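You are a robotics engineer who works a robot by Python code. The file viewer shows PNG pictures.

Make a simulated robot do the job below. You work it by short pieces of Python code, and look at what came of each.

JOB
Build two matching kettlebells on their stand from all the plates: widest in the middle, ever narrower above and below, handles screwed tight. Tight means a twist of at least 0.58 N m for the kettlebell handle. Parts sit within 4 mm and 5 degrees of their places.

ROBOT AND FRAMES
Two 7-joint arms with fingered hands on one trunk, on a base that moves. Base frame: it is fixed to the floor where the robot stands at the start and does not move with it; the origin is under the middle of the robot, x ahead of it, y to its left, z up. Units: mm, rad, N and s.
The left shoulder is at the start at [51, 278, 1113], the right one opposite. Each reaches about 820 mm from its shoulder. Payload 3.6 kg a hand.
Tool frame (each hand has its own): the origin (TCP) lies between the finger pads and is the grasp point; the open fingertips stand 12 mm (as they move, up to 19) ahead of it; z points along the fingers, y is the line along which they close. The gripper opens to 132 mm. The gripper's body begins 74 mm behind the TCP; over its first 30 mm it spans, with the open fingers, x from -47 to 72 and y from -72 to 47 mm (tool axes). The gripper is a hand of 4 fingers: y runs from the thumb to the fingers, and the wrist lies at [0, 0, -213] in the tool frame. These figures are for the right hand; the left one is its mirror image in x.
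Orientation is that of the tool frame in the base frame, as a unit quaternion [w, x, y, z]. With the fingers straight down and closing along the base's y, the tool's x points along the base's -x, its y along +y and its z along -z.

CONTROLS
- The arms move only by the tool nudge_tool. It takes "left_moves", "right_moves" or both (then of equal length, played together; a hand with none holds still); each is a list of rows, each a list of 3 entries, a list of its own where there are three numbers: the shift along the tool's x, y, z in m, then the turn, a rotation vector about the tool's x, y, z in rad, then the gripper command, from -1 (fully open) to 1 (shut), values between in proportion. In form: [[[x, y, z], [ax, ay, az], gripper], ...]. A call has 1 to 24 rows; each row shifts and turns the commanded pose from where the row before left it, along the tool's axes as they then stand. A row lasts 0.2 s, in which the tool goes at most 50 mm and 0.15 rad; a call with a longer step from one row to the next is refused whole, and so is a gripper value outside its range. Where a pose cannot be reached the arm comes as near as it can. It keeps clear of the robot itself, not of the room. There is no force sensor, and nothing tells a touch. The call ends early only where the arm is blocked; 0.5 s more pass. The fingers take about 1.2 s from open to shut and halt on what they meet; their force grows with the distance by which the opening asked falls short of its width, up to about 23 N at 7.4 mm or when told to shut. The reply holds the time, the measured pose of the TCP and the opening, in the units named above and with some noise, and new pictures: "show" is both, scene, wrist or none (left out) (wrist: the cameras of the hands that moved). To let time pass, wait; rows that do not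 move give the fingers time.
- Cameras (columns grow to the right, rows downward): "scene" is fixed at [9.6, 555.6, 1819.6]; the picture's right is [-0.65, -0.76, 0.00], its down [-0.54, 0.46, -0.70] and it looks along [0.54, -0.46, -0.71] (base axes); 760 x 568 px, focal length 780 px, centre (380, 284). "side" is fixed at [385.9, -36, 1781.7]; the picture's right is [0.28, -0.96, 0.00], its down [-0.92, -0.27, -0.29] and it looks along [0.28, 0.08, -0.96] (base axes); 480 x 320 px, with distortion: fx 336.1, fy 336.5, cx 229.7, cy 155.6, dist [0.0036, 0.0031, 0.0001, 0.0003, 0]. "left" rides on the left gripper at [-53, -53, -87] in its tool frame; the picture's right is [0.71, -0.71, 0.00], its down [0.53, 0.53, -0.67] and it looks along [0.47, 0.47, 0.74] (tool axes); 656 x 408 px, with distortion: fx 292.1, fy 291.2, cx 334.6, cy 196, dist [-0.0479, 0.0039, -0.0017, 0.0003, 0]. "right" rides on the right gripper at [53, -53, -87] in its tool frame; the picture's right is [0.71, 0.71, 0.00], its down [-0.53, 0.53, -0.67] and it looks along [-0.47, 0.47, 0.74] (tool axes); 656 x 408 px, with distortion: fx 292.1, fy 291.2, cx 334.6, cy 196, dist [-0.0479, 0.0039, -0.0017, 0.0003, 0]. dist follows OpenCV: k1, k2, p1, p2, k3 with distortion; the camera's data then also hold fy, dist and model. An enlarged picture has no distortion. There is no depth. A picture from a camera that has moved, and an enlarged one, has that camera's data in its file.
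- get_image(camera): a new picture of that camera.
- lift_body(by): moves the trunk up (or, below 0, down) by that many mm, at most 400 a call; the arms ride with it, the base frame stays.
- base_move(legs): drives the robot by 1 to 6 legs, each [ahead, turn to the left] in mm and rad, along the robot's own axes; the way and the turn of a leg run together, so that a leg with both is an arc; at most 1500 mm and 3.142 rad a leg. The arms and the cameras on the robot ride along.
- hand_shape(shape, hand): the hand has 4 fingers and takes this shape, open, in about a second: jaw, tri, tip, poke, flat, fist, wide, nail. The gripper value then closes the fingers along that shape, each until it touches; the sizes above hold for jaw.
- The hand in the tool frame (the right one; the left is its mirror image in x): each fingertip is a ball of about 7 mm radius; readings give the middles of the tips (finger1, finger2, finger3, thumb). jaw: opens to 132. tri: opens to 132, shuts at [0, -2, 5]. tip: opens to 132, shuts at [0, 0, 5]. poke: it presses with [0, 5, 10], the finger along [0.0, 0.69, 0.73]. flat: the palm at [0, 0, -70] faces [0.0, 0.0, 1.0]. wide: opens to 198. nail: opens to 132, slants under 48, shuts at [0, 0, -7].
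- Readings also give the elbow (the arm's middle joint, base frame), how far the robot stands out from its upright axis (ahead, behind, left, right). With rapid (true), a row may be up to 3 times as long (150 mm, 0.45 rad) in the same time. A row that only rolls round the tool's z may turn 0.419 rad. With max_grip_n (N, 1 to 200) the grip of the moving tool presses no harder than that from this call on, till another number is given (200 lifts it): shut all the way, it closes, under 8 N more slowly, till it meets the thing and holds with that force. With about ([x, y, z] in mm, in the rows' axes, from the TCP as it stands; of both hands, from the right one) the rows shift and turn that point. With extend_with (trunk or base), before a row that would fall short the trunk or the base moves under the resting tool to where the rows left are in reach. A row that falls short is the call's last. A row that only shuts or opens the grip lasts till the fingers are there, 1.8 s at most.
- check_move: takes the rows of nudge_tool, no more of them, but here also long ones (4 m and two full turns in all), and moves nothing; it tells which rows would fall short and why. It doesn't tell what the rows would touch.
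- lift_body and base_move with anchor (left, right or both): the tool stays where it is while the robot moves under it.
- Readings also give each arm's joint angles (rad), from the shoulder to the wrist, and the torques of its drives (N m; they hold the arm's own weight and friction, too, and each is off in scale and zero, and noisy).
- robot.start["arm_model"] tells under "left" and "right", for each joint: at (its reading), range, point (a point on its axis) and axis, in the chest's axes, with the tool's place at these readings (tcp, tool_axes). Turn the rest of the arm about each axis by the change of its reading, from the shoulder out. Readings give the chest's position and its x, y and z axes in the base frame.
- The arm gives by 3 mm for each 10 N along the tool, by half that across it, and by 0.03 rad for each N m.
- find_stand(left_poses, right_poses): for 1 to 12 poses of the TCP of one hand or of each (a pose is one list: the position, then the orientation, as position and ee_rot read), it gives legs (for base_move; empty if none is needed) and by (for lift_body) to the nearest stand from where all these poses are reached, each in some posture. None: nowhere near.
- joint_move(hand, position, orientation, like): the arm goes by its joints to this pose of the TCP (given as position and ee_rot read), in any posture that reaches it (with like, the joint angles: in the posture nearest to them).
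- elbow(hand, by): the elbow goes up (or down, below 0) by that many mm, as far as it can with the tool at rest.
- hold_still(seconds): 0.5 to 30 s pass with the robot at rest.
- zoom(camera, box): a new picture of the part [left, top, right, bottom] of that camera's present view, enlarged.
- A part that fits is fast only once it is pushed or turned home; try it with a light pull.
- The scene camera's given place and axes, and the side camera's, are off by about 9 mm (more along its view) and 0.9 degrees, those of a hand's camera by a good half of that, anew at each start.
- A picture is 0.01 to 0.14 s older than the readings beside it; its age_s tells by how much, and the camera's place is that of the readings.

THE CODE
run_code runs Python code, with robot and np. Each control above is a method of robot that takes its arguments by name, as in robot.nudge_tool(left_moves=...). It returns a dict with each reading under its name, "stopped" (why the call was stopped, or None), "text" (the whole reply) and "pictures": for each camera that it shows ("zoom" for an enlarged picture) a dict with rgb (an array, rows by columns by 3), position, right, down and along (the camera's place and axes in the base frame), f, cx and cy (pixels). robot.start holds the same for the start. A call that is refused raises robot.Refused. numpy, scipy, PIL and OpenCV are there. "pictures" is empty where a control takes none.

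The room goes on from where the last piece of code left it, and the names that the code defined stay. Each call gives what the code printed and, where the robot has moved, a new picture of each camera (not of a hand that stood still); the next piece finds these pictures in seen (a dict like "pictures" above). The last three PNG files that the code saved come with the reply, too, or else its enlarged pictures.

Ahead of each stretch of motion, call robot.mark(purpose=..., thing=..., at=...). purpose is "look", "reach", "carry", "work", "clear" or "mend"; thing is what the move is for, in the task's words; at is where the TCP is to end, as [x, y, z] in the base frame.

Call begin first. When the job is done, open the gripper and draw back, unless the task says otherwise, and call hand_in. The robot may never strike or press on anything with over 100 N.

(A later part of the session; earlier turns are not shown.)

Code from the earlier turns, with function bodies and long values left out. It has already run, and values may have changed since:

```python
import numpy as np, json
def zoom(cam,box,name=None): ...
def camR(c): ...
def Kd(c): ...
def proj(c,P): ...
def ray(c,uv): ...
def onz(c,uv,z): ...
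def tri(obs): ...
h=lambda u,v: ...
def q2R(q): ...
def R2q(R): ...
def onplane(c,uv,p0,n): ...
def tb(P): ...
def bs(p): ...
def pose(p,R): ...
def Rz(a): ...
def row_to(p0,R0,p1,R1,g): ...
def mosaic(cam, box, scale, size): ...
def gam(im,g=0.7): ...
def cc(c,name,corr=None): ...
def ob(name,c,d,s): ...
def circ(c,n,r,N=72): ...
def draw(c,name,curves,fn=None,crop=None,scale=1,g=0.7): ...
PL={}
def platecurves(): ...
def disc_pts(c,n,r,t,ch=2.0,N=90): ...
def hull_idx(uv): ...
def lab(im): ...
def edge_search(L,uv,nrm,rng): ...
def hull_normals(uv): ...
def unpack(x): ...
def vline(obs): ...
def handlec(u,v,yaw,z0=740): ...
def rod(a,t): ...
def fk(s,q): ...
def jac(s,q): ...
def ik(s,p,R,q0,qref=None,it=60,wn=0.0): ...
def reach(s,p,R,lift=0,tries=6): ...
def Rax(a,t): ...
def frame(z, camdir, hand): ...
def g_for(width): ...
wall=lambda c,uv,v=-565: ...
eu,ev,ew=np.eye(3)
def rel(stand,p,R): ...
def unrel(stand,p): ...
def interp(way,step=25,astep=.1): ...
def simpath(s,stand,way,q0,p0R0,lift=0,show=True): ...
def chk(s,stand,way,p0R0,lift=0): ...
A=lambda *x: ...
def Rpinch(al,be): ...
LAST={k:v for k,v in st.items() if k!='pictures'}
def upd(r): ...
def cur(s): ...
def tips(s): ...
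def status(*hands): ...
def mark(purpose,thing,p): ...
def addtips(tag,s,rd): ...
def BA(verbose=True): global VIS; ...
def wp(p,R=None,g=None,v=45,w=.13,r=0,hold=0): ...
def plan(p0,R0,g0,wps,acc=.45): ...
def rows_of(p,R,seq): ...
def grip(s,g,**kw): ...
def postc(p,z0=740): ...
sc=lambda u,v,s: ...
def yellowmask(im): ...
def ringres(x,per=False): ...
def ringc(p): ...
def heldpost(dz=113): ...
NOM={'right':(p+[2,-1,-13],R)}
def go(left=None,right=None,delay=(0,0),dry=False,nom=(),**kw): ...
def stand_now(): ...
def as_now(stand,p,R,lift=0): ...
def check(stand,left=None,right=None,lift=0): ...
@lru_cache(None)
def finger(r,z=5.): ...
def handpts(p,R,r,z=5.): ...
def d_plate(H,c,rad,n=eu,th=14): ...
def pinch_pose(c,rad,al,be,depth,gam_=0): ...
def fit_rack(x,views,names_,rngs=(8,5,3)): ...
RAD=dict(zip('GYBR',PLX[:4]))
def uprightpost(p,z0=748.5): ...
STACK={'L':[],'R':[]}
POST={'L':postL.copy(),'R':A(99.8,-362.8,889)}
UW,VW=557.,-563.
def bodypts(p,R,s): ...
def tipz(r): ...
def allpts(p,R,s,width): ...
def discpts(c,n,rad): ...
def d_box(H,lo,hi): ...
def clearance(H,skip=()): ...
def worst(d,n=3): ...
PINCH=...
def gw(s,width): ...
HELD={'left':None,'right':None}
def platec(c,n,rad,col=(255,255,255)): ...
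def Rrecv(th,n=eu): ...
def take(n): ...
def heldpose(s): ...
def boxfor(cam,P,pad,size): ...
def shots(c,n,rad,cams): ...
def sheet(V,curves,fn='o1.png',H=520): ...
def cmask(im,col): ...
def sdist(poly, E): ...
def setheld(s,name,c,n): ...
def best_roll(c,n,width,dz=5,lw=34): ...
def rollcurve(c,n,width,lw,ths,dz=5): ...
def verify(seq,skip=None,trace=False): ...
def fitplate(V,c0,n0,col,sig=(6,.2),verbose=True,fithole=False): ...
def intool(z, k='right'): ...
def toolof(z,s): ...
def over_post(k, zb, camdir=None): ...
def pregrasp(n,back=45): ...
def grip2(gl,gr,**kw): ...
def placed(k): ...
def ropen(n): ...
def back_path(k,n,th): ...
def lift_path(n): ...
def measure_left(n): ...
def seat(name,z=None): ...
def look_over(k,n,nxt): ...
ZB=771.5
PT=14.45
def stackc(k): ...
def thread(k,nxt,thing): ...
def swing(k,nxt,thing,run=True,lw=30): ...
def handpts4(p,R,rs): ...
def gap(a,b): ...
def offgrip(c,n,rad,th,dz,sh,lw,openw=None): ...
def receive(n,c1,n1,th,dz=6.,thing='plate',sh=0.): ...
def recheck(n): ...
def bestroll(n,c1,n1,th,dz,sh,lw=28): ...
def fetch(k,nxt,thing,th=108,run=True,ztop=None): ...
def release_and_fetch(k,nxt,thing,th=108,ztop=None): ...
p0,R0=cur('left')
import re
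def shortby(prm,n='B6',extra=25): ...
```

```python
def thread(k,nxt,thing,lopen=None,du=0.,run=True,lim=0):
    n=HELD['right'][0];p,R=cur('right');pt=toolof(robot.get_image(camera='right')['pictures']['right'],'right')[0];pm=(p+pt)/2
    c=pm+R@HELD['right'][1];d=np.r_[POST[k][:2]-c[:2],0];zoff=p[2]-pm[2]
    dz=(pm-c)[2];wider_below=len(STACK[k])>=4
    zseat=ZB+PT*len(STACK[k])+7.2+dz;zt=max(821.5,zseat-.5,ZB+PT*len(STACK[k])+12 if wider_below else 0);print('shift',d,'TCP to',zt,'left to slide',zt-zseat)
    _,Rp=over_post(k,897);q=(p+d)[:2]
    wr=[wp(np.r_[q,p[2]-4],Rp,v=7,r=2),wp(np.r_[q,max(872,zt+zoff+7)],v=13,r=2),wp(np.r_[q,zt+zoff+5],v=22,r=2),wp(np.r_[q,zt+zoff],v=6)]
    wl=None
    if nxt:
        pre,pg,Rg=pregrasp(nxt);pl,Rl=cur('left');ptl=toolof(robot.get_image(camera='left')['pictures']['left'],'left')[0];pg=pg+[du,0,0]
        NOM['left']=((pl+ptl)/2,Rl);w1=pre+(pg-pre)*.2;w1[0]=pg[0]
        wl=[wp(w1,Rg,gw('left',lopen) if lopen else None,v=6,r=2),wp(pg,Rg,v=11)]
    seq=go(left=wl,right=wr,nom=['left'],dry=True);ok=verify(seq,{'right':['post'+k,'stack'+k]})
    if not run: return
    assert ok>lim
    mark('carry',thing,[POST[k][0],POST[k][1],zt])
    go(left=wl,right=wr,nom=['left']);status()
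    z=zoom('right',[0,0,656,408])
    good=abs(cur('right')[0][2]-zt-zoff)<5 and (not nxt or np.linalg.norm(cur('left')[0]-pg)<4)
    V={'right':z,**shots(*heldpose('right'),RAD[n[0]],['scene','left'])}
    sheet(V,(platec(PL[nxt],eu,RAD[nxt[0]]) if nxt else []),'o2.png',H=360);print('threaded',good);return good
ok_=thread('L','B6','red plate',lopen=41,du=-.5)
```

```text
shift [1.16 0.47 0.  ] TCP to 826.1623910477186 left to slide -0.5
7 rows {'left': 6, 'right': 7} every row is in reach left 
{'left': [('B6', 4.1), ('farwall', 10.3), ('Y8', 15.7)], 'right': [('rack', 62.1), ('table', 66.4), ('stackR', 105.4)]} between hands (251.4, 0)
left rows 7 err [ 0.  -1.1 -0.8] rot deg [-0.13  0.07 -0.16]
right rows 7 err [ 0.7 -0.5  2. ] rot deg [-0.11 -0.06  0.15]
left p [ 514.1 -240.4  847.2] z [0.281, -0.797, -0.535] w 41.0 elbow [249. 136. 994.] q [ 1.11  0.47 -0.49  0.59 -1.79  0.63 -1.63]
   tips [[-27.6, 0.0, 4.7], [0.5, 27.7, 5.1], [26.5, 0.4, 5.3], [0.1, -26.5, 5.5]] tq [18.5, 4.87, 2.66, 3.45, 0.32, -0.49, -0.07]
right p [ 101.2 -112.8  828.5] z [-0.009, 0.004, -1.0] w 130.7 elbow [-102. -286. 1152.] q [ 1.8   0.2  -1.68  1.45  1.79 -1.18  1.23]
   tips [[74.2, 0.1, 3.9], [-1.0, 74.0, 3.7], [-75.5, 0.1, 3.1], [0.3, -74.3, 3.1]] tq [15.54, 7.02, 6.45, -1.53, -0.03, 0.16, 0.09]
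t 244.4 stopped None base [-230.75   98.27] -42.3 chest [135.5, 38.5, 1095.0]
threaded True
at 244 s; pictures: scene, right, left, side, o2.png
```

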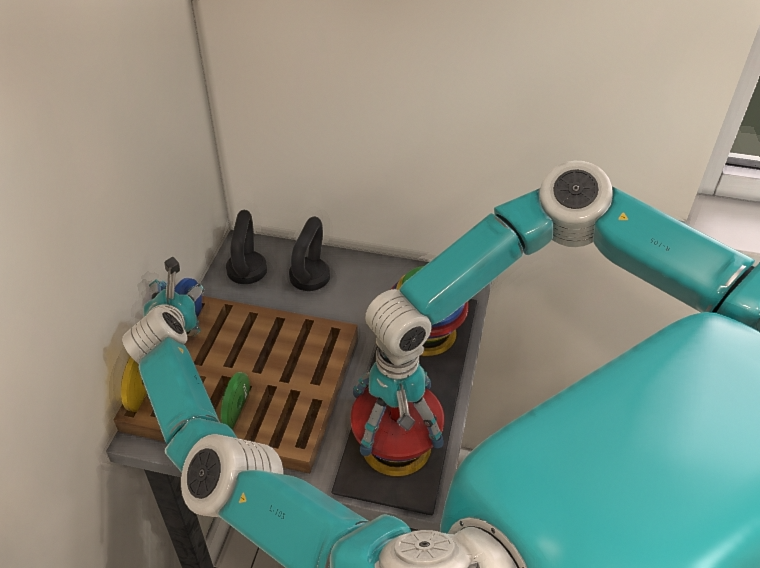

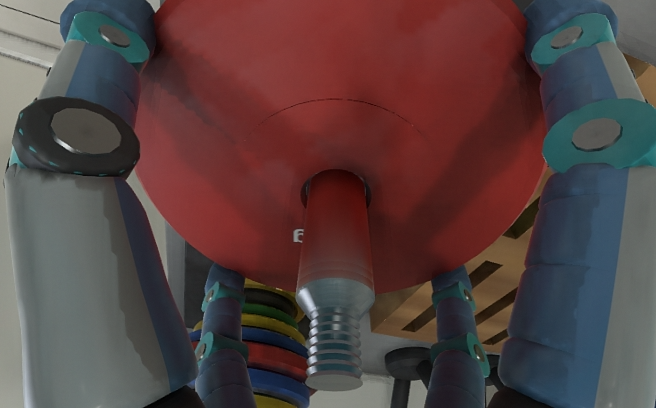

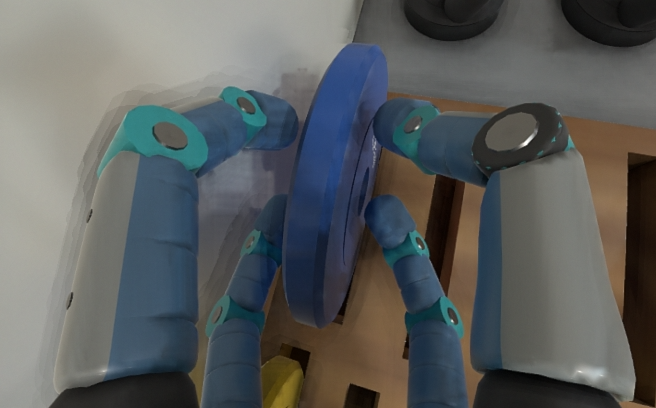

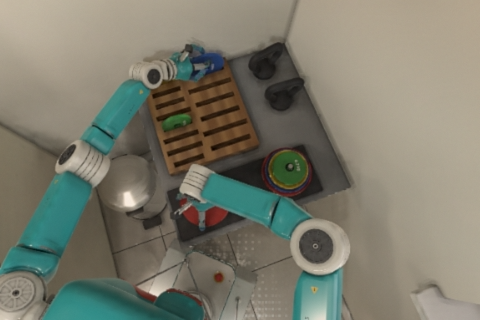

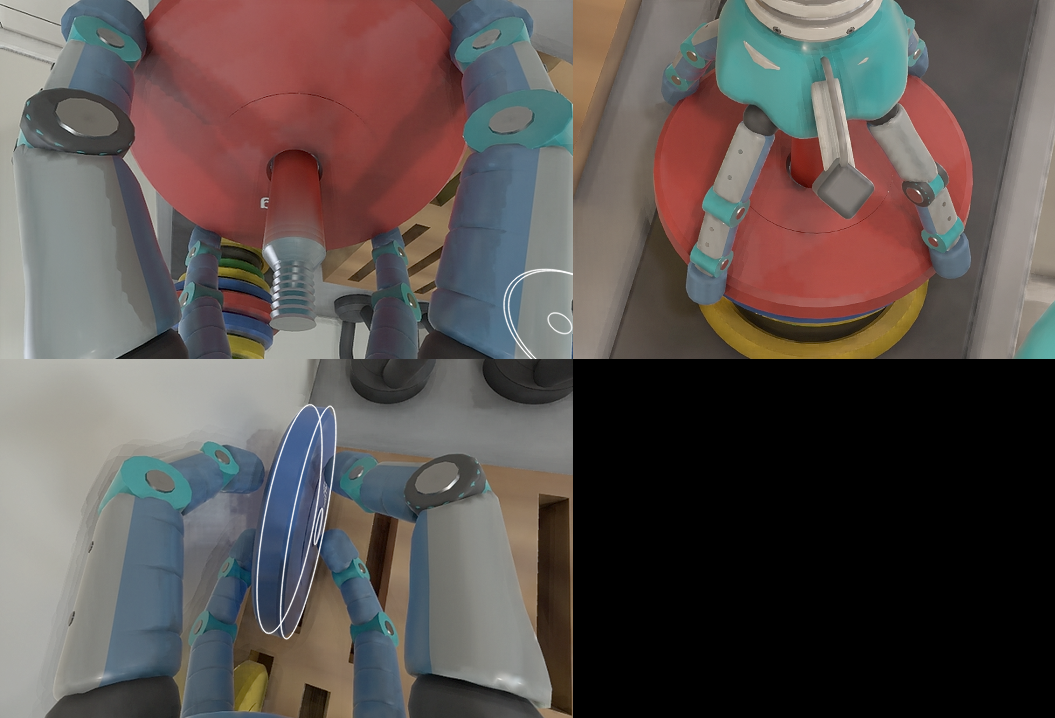

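```python
c1,n1,th=release_and_fetch('L','B6',('red plate','blue plate'),th=116,ztop=965)
```

```text
left tips [[-16.6, -0.1, 3.8], [-0.5, 15.6, 3.7], [18.5, -0.4, 4.0], [0.2, -14.8, 4.1]]
18 rows {'left': 14, 'right': 18} every row is in reach left 
{'left': [('farwall', 18.6), ('Y8', 25.8), ('G4', 60.7)], 'right': [('postL', 17.3), ('rack', 65.8), ('table', 79.8)]} between hands (17.3, 17)
left rows 18 err [ 1.5 -2.1 -2.6] rot deg [-0.13 -0.14  0.31]
right rows 18 err [-0.2  1.1  0.1] rot deg [ 0.15  0.15 -0.06]
left p [ 266.9 -156.5 1017.6] z [0.278, -0.797, -0.536] w 22.2 elbow [280. 251. 989.] q [ 0.9   0.8  -0.5   2.14 -2.39  1.33 -0.33]
   tips [[-14.6, -0.2, 4.4], [-0.5, 15.6, 3.7], [16.1, -0.1, 3.5], [0.2, -14.8, 4.1]] tq [19.75, 4.71, 9.83, 3.07, -1.7, -2.54, -0.12]
right p [ 201.8 -163.9  975.1] z [1.0, -0.001, -0.003] w 140.1 elbow [-178. -379. 1078.] q [ 1.47  0.49 -1.63  1.92 -0.42 -1.05  2.29]
   tips [[78.4, 0.2, 1.6], [-0.1, 78.3, 2.1], [-78.3, 0.9, 1.2], [-0.6, -77.9, 1.9]] tq [12.01, 4.52, 4.67, 0.32, -0.63, -0.07, 0.12]
t 251.5 stopped None base [-230.75   98.27] -42.3 chest [134.3, 37.7, 1098.8]
fit [ 273.5 -161.3  977. ] [0.98, 0.166, 0.105] shift [1.9 5.8 3.6] [] {'left': (200, 606, 0), 'right': (140, 459, 131), 'side': (35, 221, 0)}
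left tips along normal [  9.08  10.27 -12.5  -11.66] from rim [16.08 31.95 33.72 16.96]
roll 118 -2.0
at 252 s; pictures: scene, right, left, side, o1.png
```

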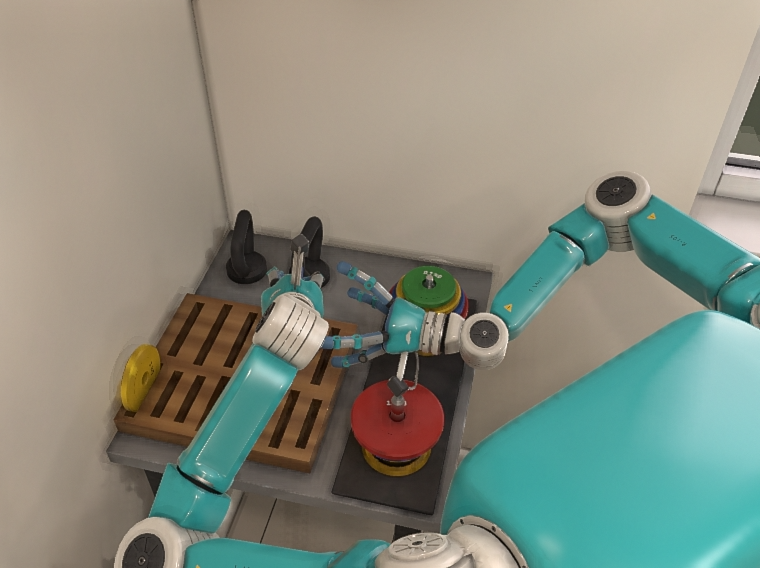

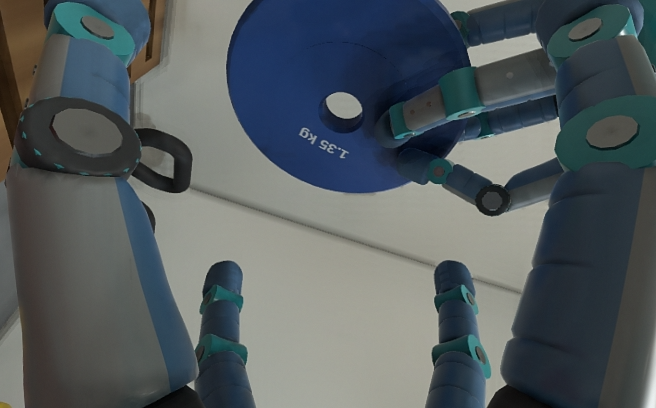

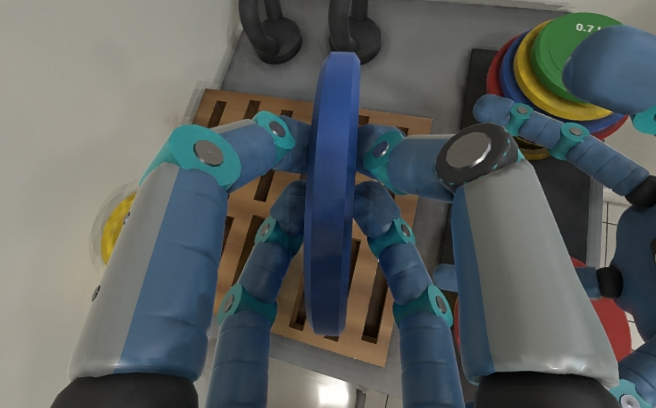

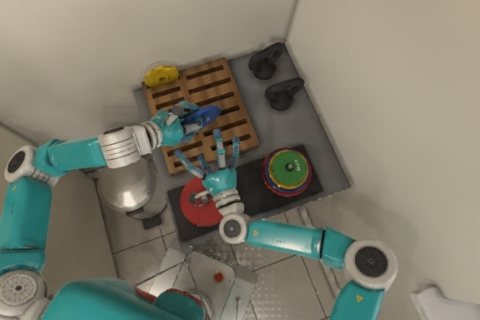

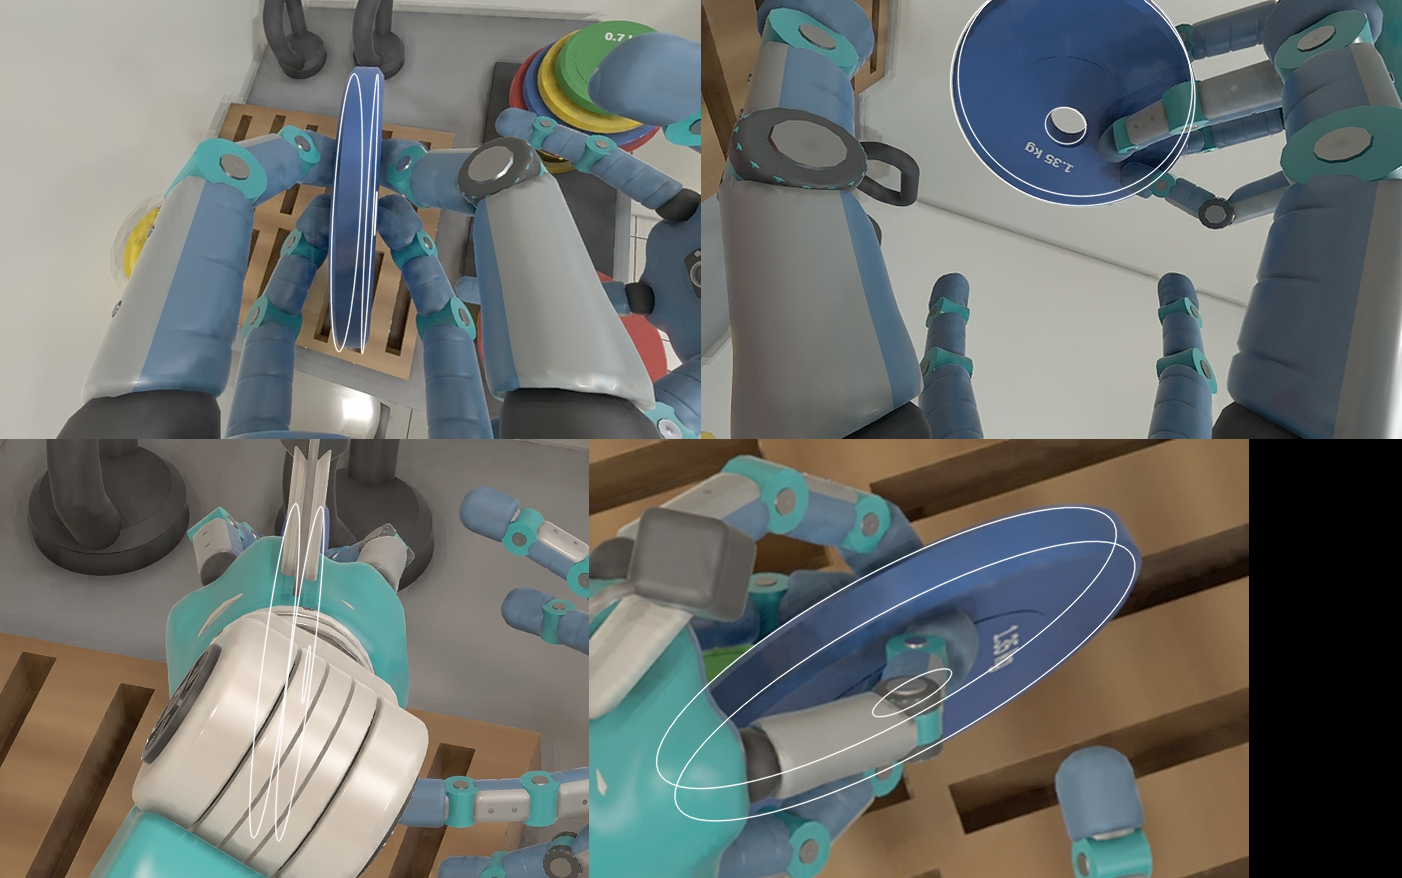

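```python
V=shots(c1,n1,RAD['B'],['left','right','side']);c2,n2=fitplate(V,c1-n1*1.2,n1,'B');c3,n3=fitplate({'right':V['right']},c2,n2,'B');c4,n4=fitplate({'left':V['left']},c2,n2,'B')
tp=tips('left')-c2;print(tp@n2)
for sh in (0,2,3): t_=bestroll('B6',c2,n2,th,4.5,sh,29)
sheet(V,platec(c2,n2,RAD['B']),H=440)
```

```text
fit [ 275.5 -161.8  977.1] [0.974, 0.173, 0.147] shift [ 3.2 -0.3  0.3] [] {'left': (195, 689, 0), 'right': (284, 500, 115), 'side': (49, 395, 0)}
fit [ 275.8 -162.1  978. ] [0.979, 0.17, 0.117] shift [ 0.3 -0.3  0.9] [] {'right': (338, 504, 111)}
fit [ 278.1 -168.7  967.7] [0.972, 0.177, 0.153] shift [ 2.6 -6.9 -9.4] [] {'left': (270, 700, 0)}
[  9.2    9.75 -13.07 -11.57]
roll 117.0 gap -0.4
roll 117.5 gap 0.6
roll 117.5 gap 0.9
at 252 s; pictures: o1.png
```

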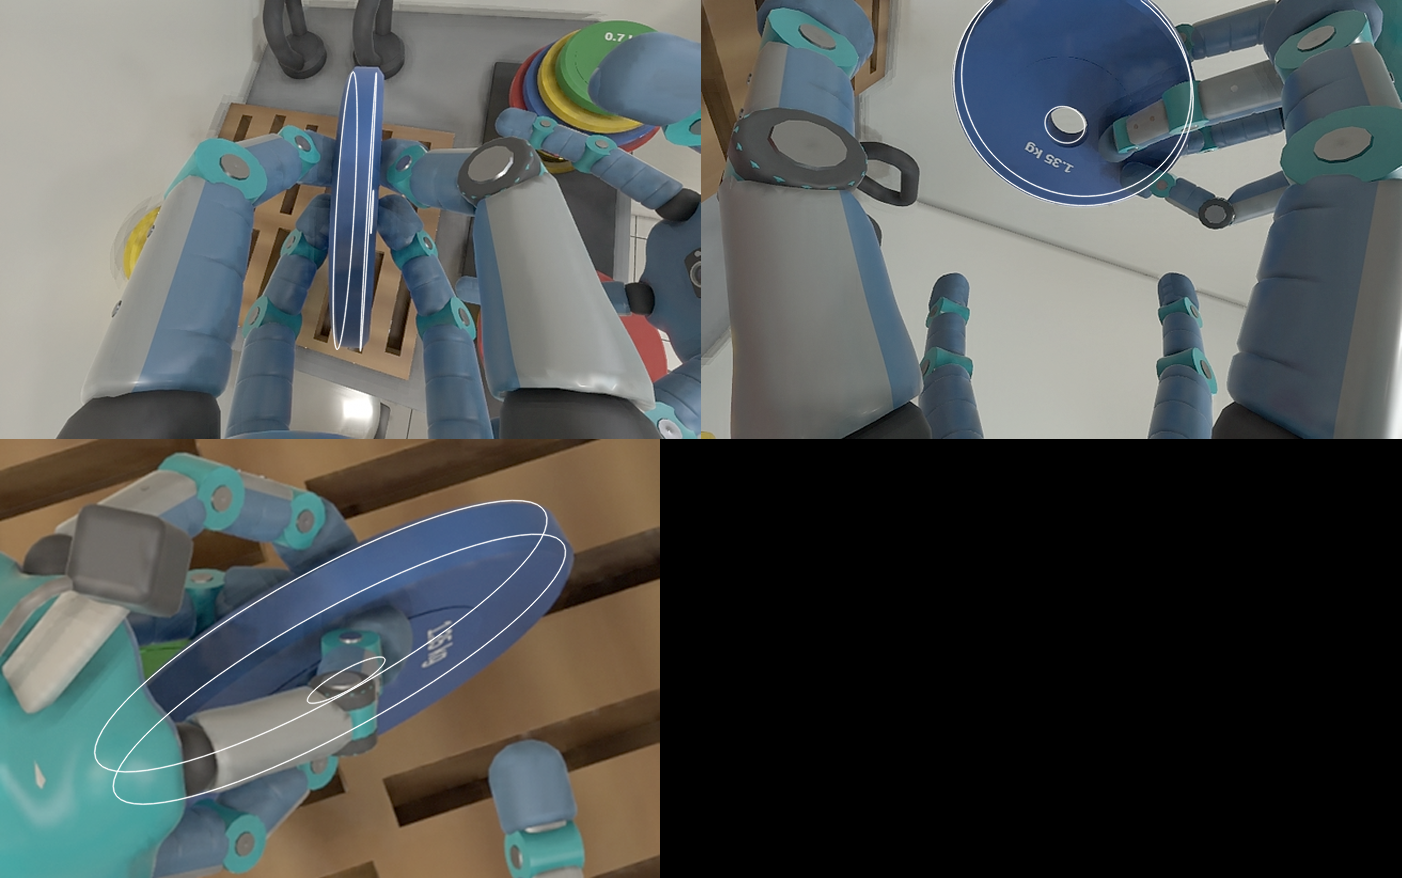

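```python
c1=A(274.6,-162.3,977.7);n1=A(.979,.17,.113);n1/=np.linalg.norm(n1);setheld('left','B6',c1,n1)
t_=bestroll('B6',c1,n1,th,4.5,2,29)
r_=receive('B6',c1,n1,t_,dz=4.5,thing='blue plate',sh=2)
```

```text
roll 119.0 gap -0.4
7 rows {'right': 7} every row is in reach right 
{'right': [('postL', 28.2), ('stackL', 75.7), ('stackR', 97.8)]} between hands (4.0, 5)
right rows 7 err [ 0.1 -1.4  0.7] rot deg [ 0.06 -0.24 -0.04]
before closing: plate in hand [3.  0.3 4.1] [0.4 0. ] meant [1.9 0.6 4.5]
left p [ 267.1 -156.3 1017.5] z [0.278, -0.797, -0.536] w 22.0 elbow [280. 252. 984.] q [ 0.9   0.8  -0.49  2.14 -2.39  1.33 -0.33]
   tips [[-14.6, -0.2, 4.4], [-0.5, 15.6, 3.7], [16.1, -0.1, 3.5], [0.2, -14.8, 4.1]] tq [20.01, 4.92, 9.84, 2.97, -1.65, -2.76, -0.13]
right p [ 270.9 -166.3  976.9] z [0.979, 0.169, 0.117] w 124.5 elbow [-160. -358. 1056.] q [ 1.44  0.39 -1.6   1.53 -0.81 -0.72  2.56]
   tips [[72.9, 0.7, 5.3], [0.0, 67.6, 4.6], [-65.2, -0.8, 6.0], [0.0, -68.7, 6.4]] tq [13.37, 4.25, 4.96, 0.18, -0.4, -0.15, 0.03]
t 254.7 stopped None base [-230.75   98.27] -42.3 chest [134.1, 38.5, 1096.4]
in hand [3.5 0.1 3.5] tilt deg [0.7 0.1] tips middle [ 3.9 -0.6] tips z [5.3 4.6 6.  6.4] tips r 68.6
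at 255 s; pictures: scene, right, side, o1.png
```

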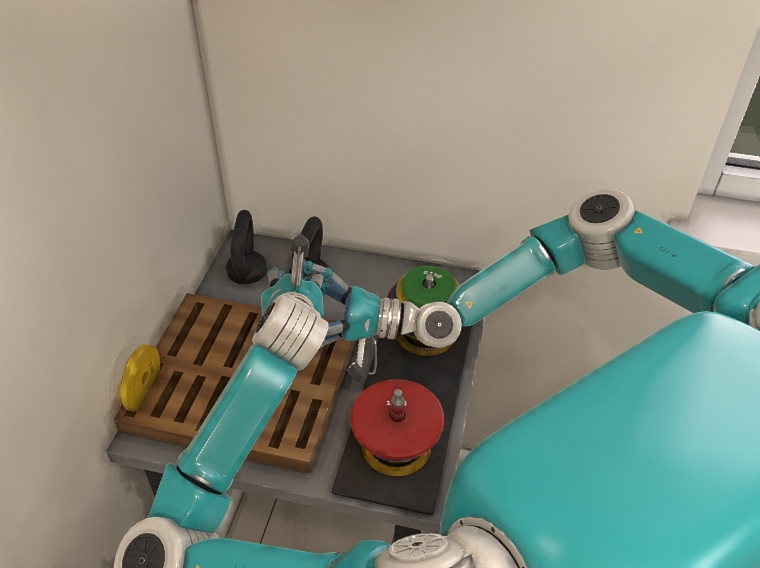

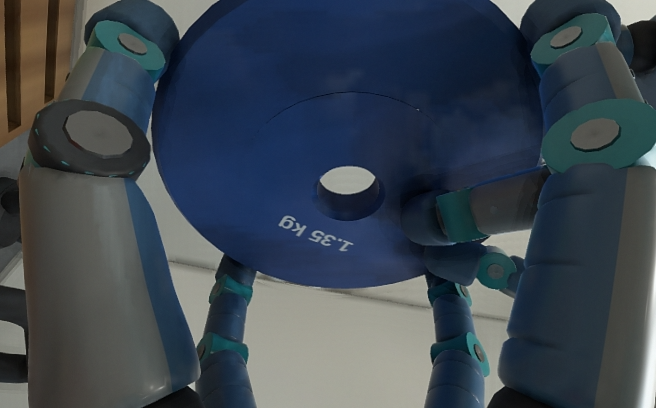

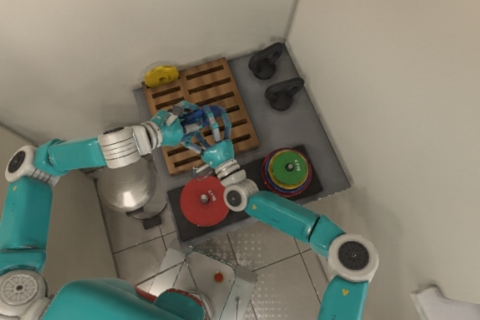

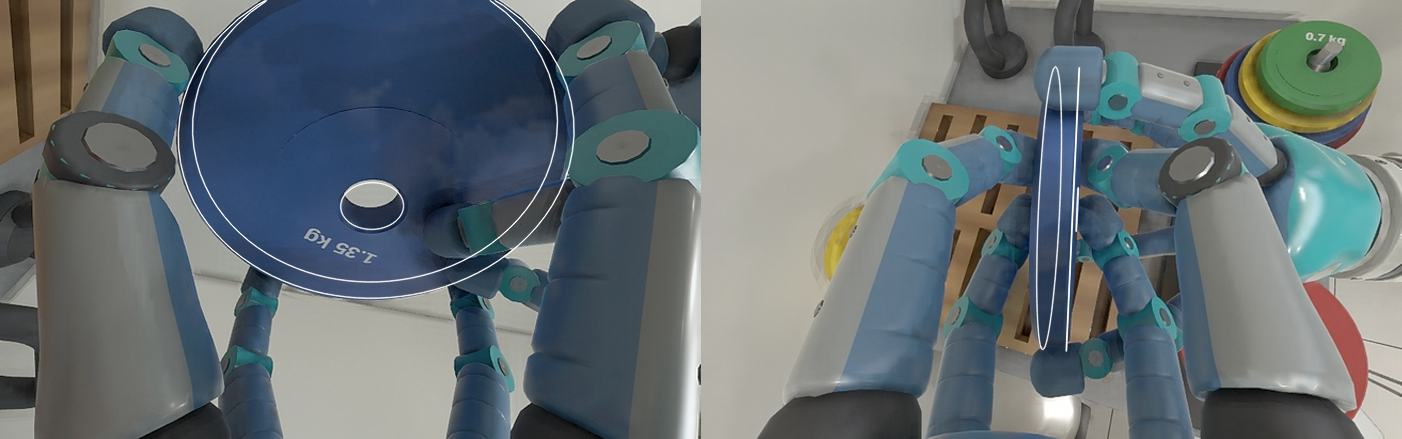

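```python
r=robot.get_image(camera='right');print(r['text'][:900])
print(LAST['text'][:1500] if 'text' in LAST else LAST.keys())
```

```text
taken
clock: 254.7
left_position: [675.8, 124.1, 1017.5]
left_ee_rot: [0.395, 0.004, 0.876, -0.275]
left_grip_width: 22.0
left_shape: jaw
left_fingertips: [[-14.6, -0.2, 4.4], [-0.5, 15.6, 3.7], [16.1, -0.1, 3.5], [0.2, -14.8, 4.1]]
left_joint angles: [0.901, 0.801, -0.494, 2.142, -2.386, 1.332, -0.328]
left_joint torques: [20.01, 4.92, 9.84, 2.97, -1.65, -2.76, -0.13]
left_elbow: [448.4, 462.8, 984.1]
right_position: [684.8, 118.2, 976.9]
right_ee_rot: [0.191, 0.33, 0.577, 0.723]
right_grip_width: 124.5
right_shape: wide
right_fingertips: [[72.9, 0.7, 5.3], [0.0, 67.6, 4.6], [-65.2, -0.8, 6.0], [0.0, -68.7, 6.4]]
right_joint angles: [1.438, 0.389, -1.6, 1.531, -0.805, -0.716, 2.555]
right_joint torques: [13.37, 4.25, 4.96, 0.18, -0.4, -0.15, 0.03]
right_elbow: [446.4, -288.8, 1055.7]
right joints allow a turn about the tool's z of: [2.967, -2.443]
trunk travel left (down, up): [-374.0, 302.0]
robot x, y, heading: [122.9, 41.0, -0.117]
stands out: [614.0, 261.0, 533.0, 359.0]
chest position: [134.1, 38.5, 1096.4]
chest axes: [[0.9921, -0.114, -0.0519], [0.1142, 0.9935, -0.0003], [0.0516, -0.0056, 0.9987]]
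at 255 s; pictures: none, as the robot has not moved
```

```python
upd(robot.hold_still(seconds=.5));status();z,cs=seat('B6')
```

```text
left p [ 267.1 -156.4 1017.6] z [0.281, -0.796, -0.537] w 22.0 elbow [280. 252. 984.] q [ 0.9   0.8  -0.49  2.14 -2.39  1.33 -0.33]
   tips [[-14.6, -0.2, 4.4], [-0.5, 15.6, 3.7], [16.1, -0.1, 3.5], [0.2, -14.8, 4.1]] tq [19.53, 4.04, 9.84, 3.04, -1.62, -2.56, -0.12]
right p [ 270.8 -166.3  976.9] z [0.979, 0.168, 0.119] w 122.1 elbow [-160. -357. 1058.] q [ 1.44  0.39 -1.6   1.53 -0.81 -0.72  2.56]
   tips [[70.7, -0.1, 5.3], [0.3, 66.3, 6.4], [-63.0, -1.3, 6.2], [0.2, -67.4, 5.2]] tq [12.93, 3.13, 5.14, -0.03, -0.5, -0.17, 0.08]
t 255.2 stopped None base [-230.75   98.27] -42.3 chest [134.1, 38.5, 1096.4]
in hand [3.3 0.2 3.8] tilt deg [0.7 0. ] tips middle [ 3.9 -0.6] tips z [5.3 6.4 6.2 5.2] tips r 66.9
at 255 s; pictures: scene, side, 924_zoom.png
```

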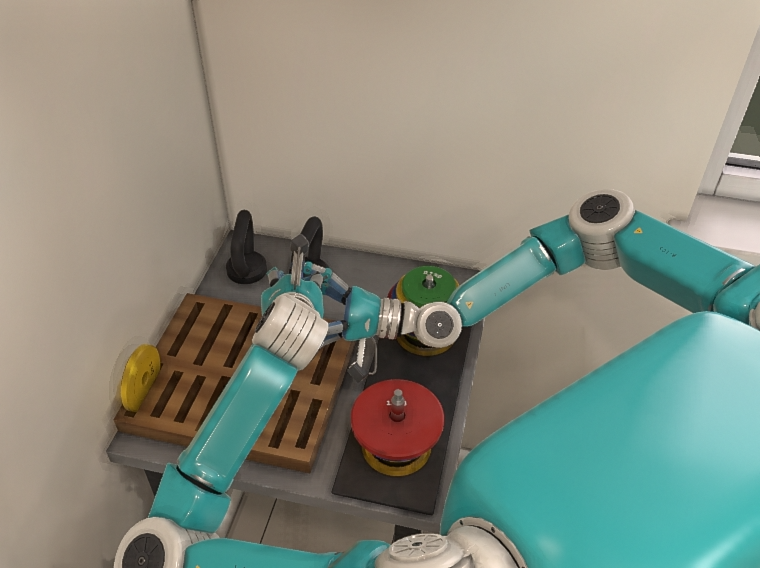

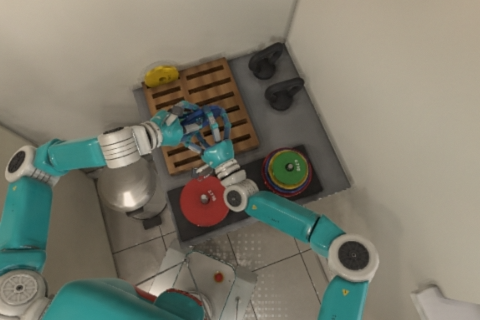

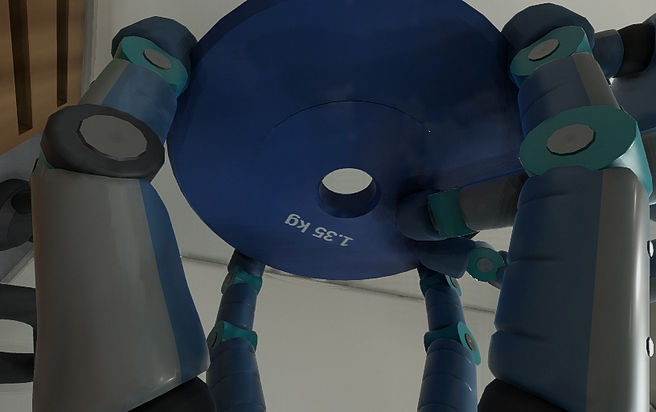

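```python
V=shots(PL['Y8'],eu,RAD['Y']+25,['scene','side']);c,nn=fitplate(V,PL['Y8']+[0,0,1.5],eu,'Y',sig=(3,.08))
wall=[(bs(np.array([[UW,v,740.] for v in np.linspace(30,-250,10)])),(0,255,0))]
print(type(platec(c,nn,RAD['Y'])[0]),UW)
sheet(V,platec(PL['Y8'],eu,RAD['Y'])+wall,H=600)
```

```text
fit [ 530.5 -107.5  802.2] [1.0, -0.013, 0.001] shift [ 0.9 -2.   1.2] [] {'scene': (204, 400, 0), 'side': (178, 283, 0)}
<class 'tuple'> 557.0
at 255 s; pictures: o1.png
```

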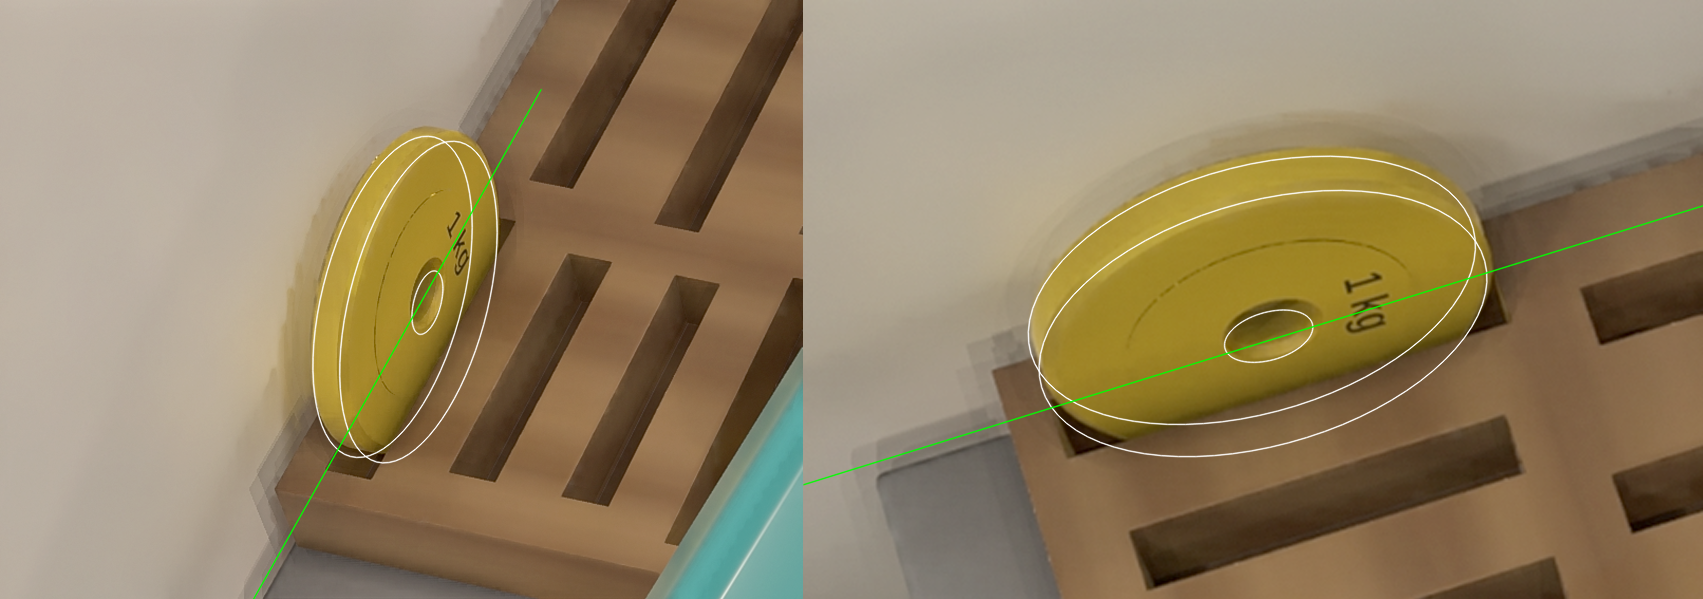

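```python
PL['Y8']=A(530.3,-107.3,801.)
best=[]
for be in (18,20,22,24,26,28):
  for dep in (20,23):
    o=[]
    for w in (30,32,34,36):
      for du in np.arange(-2,2.1,.5):
        pg,Rg=pinch_pose(PL['Y8'],RAD['Y'],30,be,dep,12);cl=clearance(allpts(pg+[du,0,0],Rg,'left',w));o.append((min(cl['farwall'],cl['Y8']),w,du,cl['farwall'],cl['Y8']))
    print(be,dep,np.round(max(o),1))
```

```text
18 20 [ 0.1 34.  -2.   0.1  0.1]
18 23 [ 0.1 34.  -2.   0.1  0.1]
20 20 [ 0.3 34.  -1.5  0.3  0.4]
20 23 [ 0.3 34.  -1.5  0.3  0.4]
22 20 [ 0.6 34.  -1.   0.6  0.7]
22 23 [ 0.6 34.  -1.   0.6  0.7]
24 20 [ 0.9 34.  -0.5  0.9  1. ]
24 23 [ 0.9 34.  -0.5  0.9  1. ]
26 20 [ 1.2 34.   0.   1.2  1.3]
26 23 [ 1.2 34.   0.   1.2  1.3]
28 20 [ 1.5 36.   0.   1.5  1.6]
28 23 [ 1.5 36.   0.   1.5  1.6]
at 255 s; pictures: none, as the robot has not moved
```

```python
PINCH['Y8']=(30,26,22,12)
def pregrasp(n,back=45):
    p,R=pinch_pose(PL[n],RAD[n[0]],*PINCH[n])
    if n=='Y8': return p+A(-6,6,42),p,R
    d=R[:,2].copy();d[0]*=.35;d/=np.linalg.norm(d);return p-d*back,p,R
swing('L','Y8','blue plate',lw=29)
if HELD['left'] is None: d=recheck('Y8')
```

```text
23 rows {'left': 23, 'right': 23} every row is in reach left 
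{'left': [('farwall', 7.0), ('Y8', 10.7), ('rack', 80.8)], 'right': [('postL', 23.0), ('stackL', 72.5), ('stackR', 96.5)]} between hands [-1.1, -1.1, -0.0, 2.1, 0.8, 11.1, 26.6, 27.7, 23.5, 20.5, 19.2, 18.1, 21.7, 40.5, 66.1, 92.9, 124.5, 156.4, 189.9, 222.9, 245.6, 252.5, 256.3]
at the next pinch [('farwall', 1.0), ('Y8', 1.6), ('rack', 38.8)]
left rows 23 err [-1.  -0.2  0.5] rot deg [0.1  0.06 0.12]
right rows 23 err [-0.8 -0.7 -3.9] rot deg [-0.11  0.29  0.07]
left p [521.1 -92.2 880.4] z [0.439, -0.447, -0.78] w 35.6 elbow [ 288.  256. 1007.] q [ 0.96  0.87 -0.62  1.29 -2.25  1.13 -1.03]
   tips [[-23.0, -0.2, 5.3], [-0.2, 24.0, 5.5], [23.9, -0.2, 5.0], [-0.3, -23.7, 4.8]] tq [15.15, 7.09, 4.99, 2.28, -0.14, -0.48, -0.01]
right p [  97.2 -116.   909. ] z [-0.011, -0.013, -1.0] w 121.5 elbow [-120. -244. 1261.] q [ 2.2   0.23 -1.91  1.5   2.25 -1.01  1.06]
   tips [[70.7, -0.1, 5.3], [-0.1, 65.4, 6.2], [-63.0, -1.3, 6.2], [-0.2, -68.5, 6.6]] tq [15.87, 12.26, 5.1, -5.61, -0.18, 0.29, 0.08]
t 261.0 stopped None base [-230.75   98.27] -42.3 chest [134.4, 38.5, 1095.9]
in hand [ 3.2 -0.6  5.2] tilt deg [-0.3 -1. ] tips middle [ 3.9 -1.5] tips z [5.3 6.2 6.2 6.6] tips r 66.9
plate [  98.01 -112.88  903.73] [-0.03 -0.01 -1.  ]
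Y8 offset [-0.8 -0.   0.1] normal [ 1.   -0.01  0.  ] cam-read [0.3 0.4 0.2]
at 261 s; pictures: scene, right, left, side, o1.png
```

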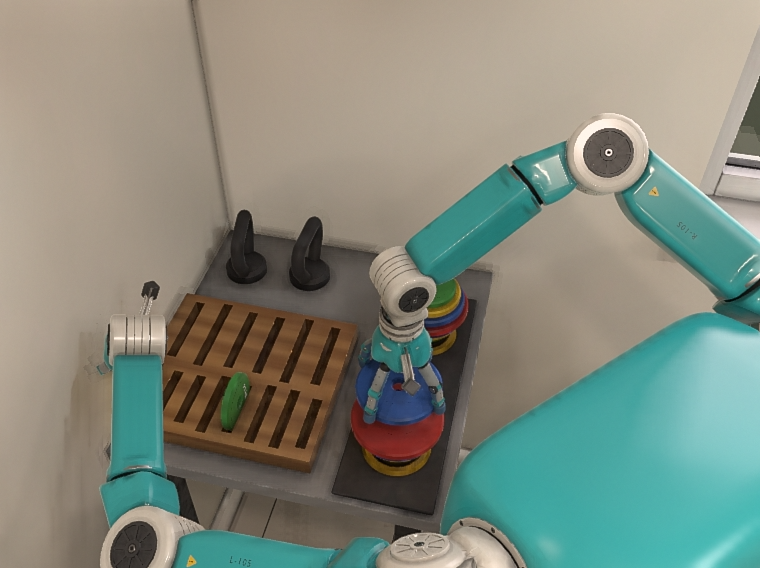

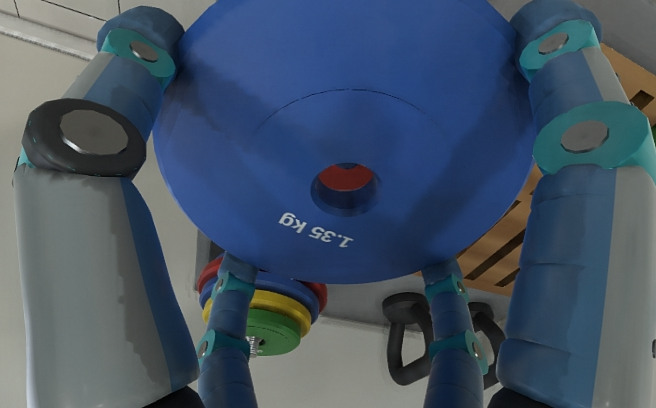

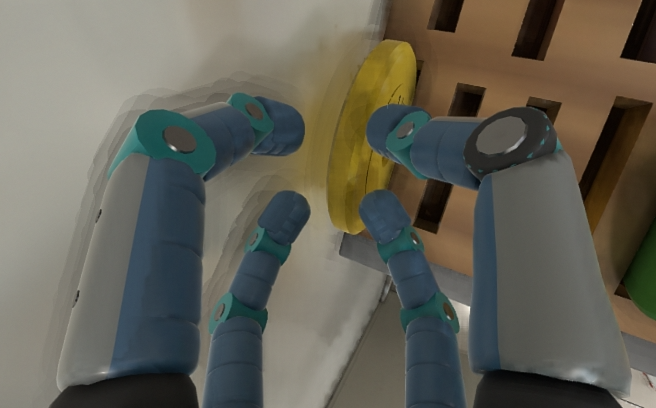

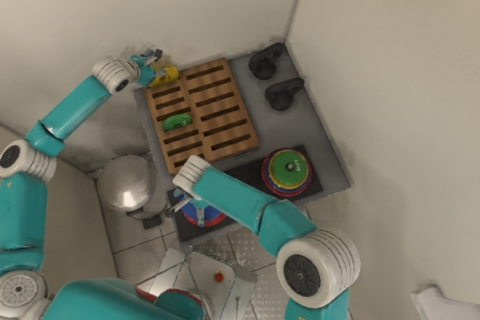

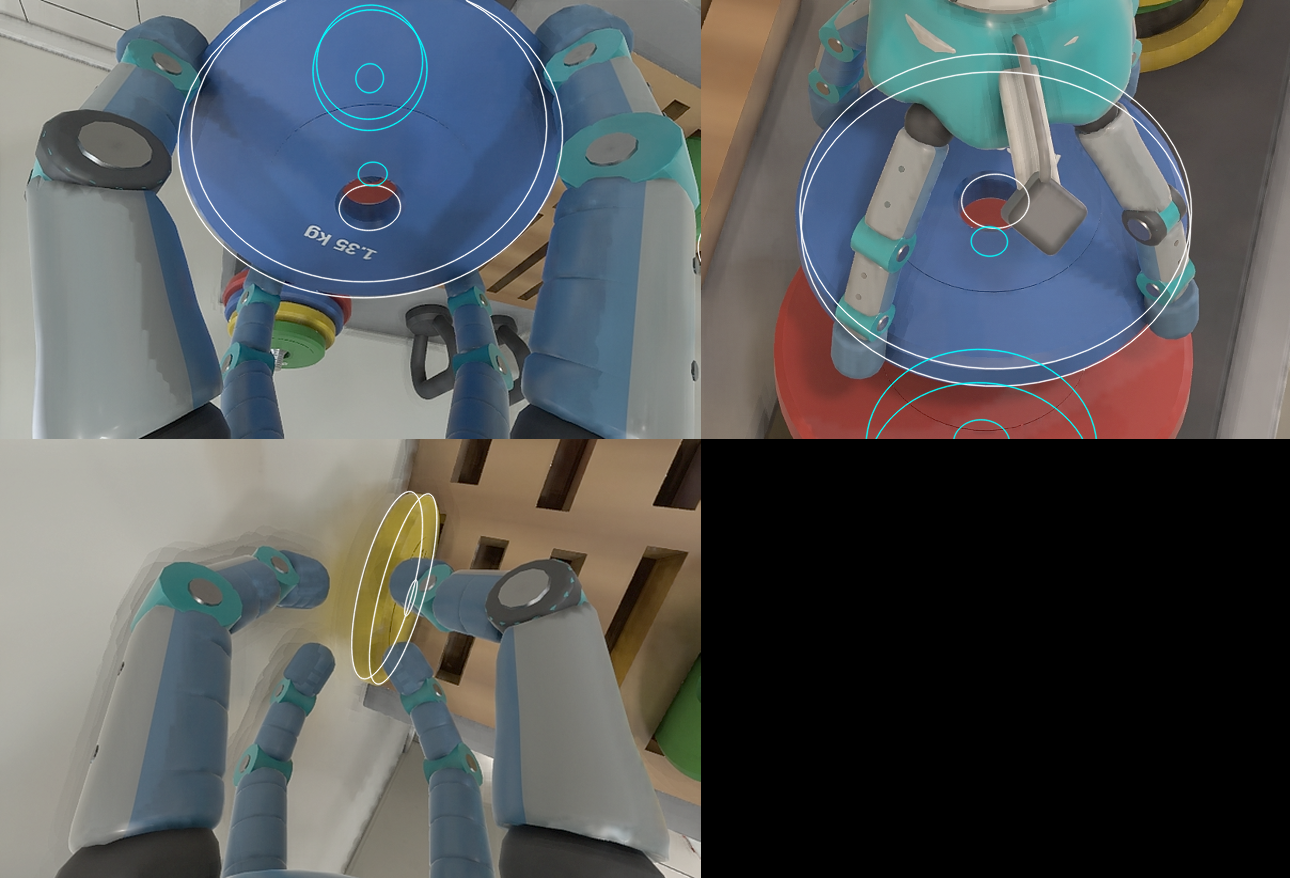

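```python
PL['Y8']=PL['Y8']+[-.6,0,0]
ok_=thread('L','Y8','blue plate',du=0.)
```

```text
shift [ 1.89 -0.62  0.  ] TCP to 841.3 left to slide -0.46733908121404966
7 rows {'left': 6, 'right': 7} every row is in reach left 
{'left': [('farwall', 1.6), ('Y8', 1.6), ('rack', 38.8)], 'right': [('rack', 79.2), ('table', 79.9), ('stackR', 108.2)]} between hands (258.6, 0)
left rows 7 err [-0.3 -0.7  0.7] rot deg [0.1  0.06 0.12]
right rows 7 err [ 1.7 -0.   0.9] rot deg [-0.27  0.2  -0.18]
left p [527.2 -98.7 838.6] z [0.439, -0.447, -0.78] w 35.6 elbow [281. 244. 993.] q [ 0.94  0.81 -0.65  1.18 -2.28  1.03 -1.06]
   tips [[-23.0, -0.2, 5.3], [-0.2, 24.0, 5.5], [23.9, -0.2, 5.0], [-0.3, -23.7, 4.8]] tq [16.01, 6.77, 4.77, 2.2, -0.02, -0.43, -0.06]
right p [ 100.9 -116.6  842.4] z [0.014, -0.007, -1.0] w 121.6 elbow [-103. -244. 1219.] q [ 2.07  0.17 -1.95  1.49  2.11 -0.9   1.14]
   tips [[70.7, -0.1, 5.3], [-0.1, 65.4, 6.2], [-63.0, -1.3, 6.2], [-0.2, -68.5, 6.6]] tq [15.46, 10.8, 5.79, -5.72, -0.26, 0.76, 0.03]
t 262.9 stopped None base [-230.75   98.27] -42.3 chest [134.5, 37.5, 1096.4]
threaded True
at 263 s; pictures: scene, right, left, side, o2.png
```

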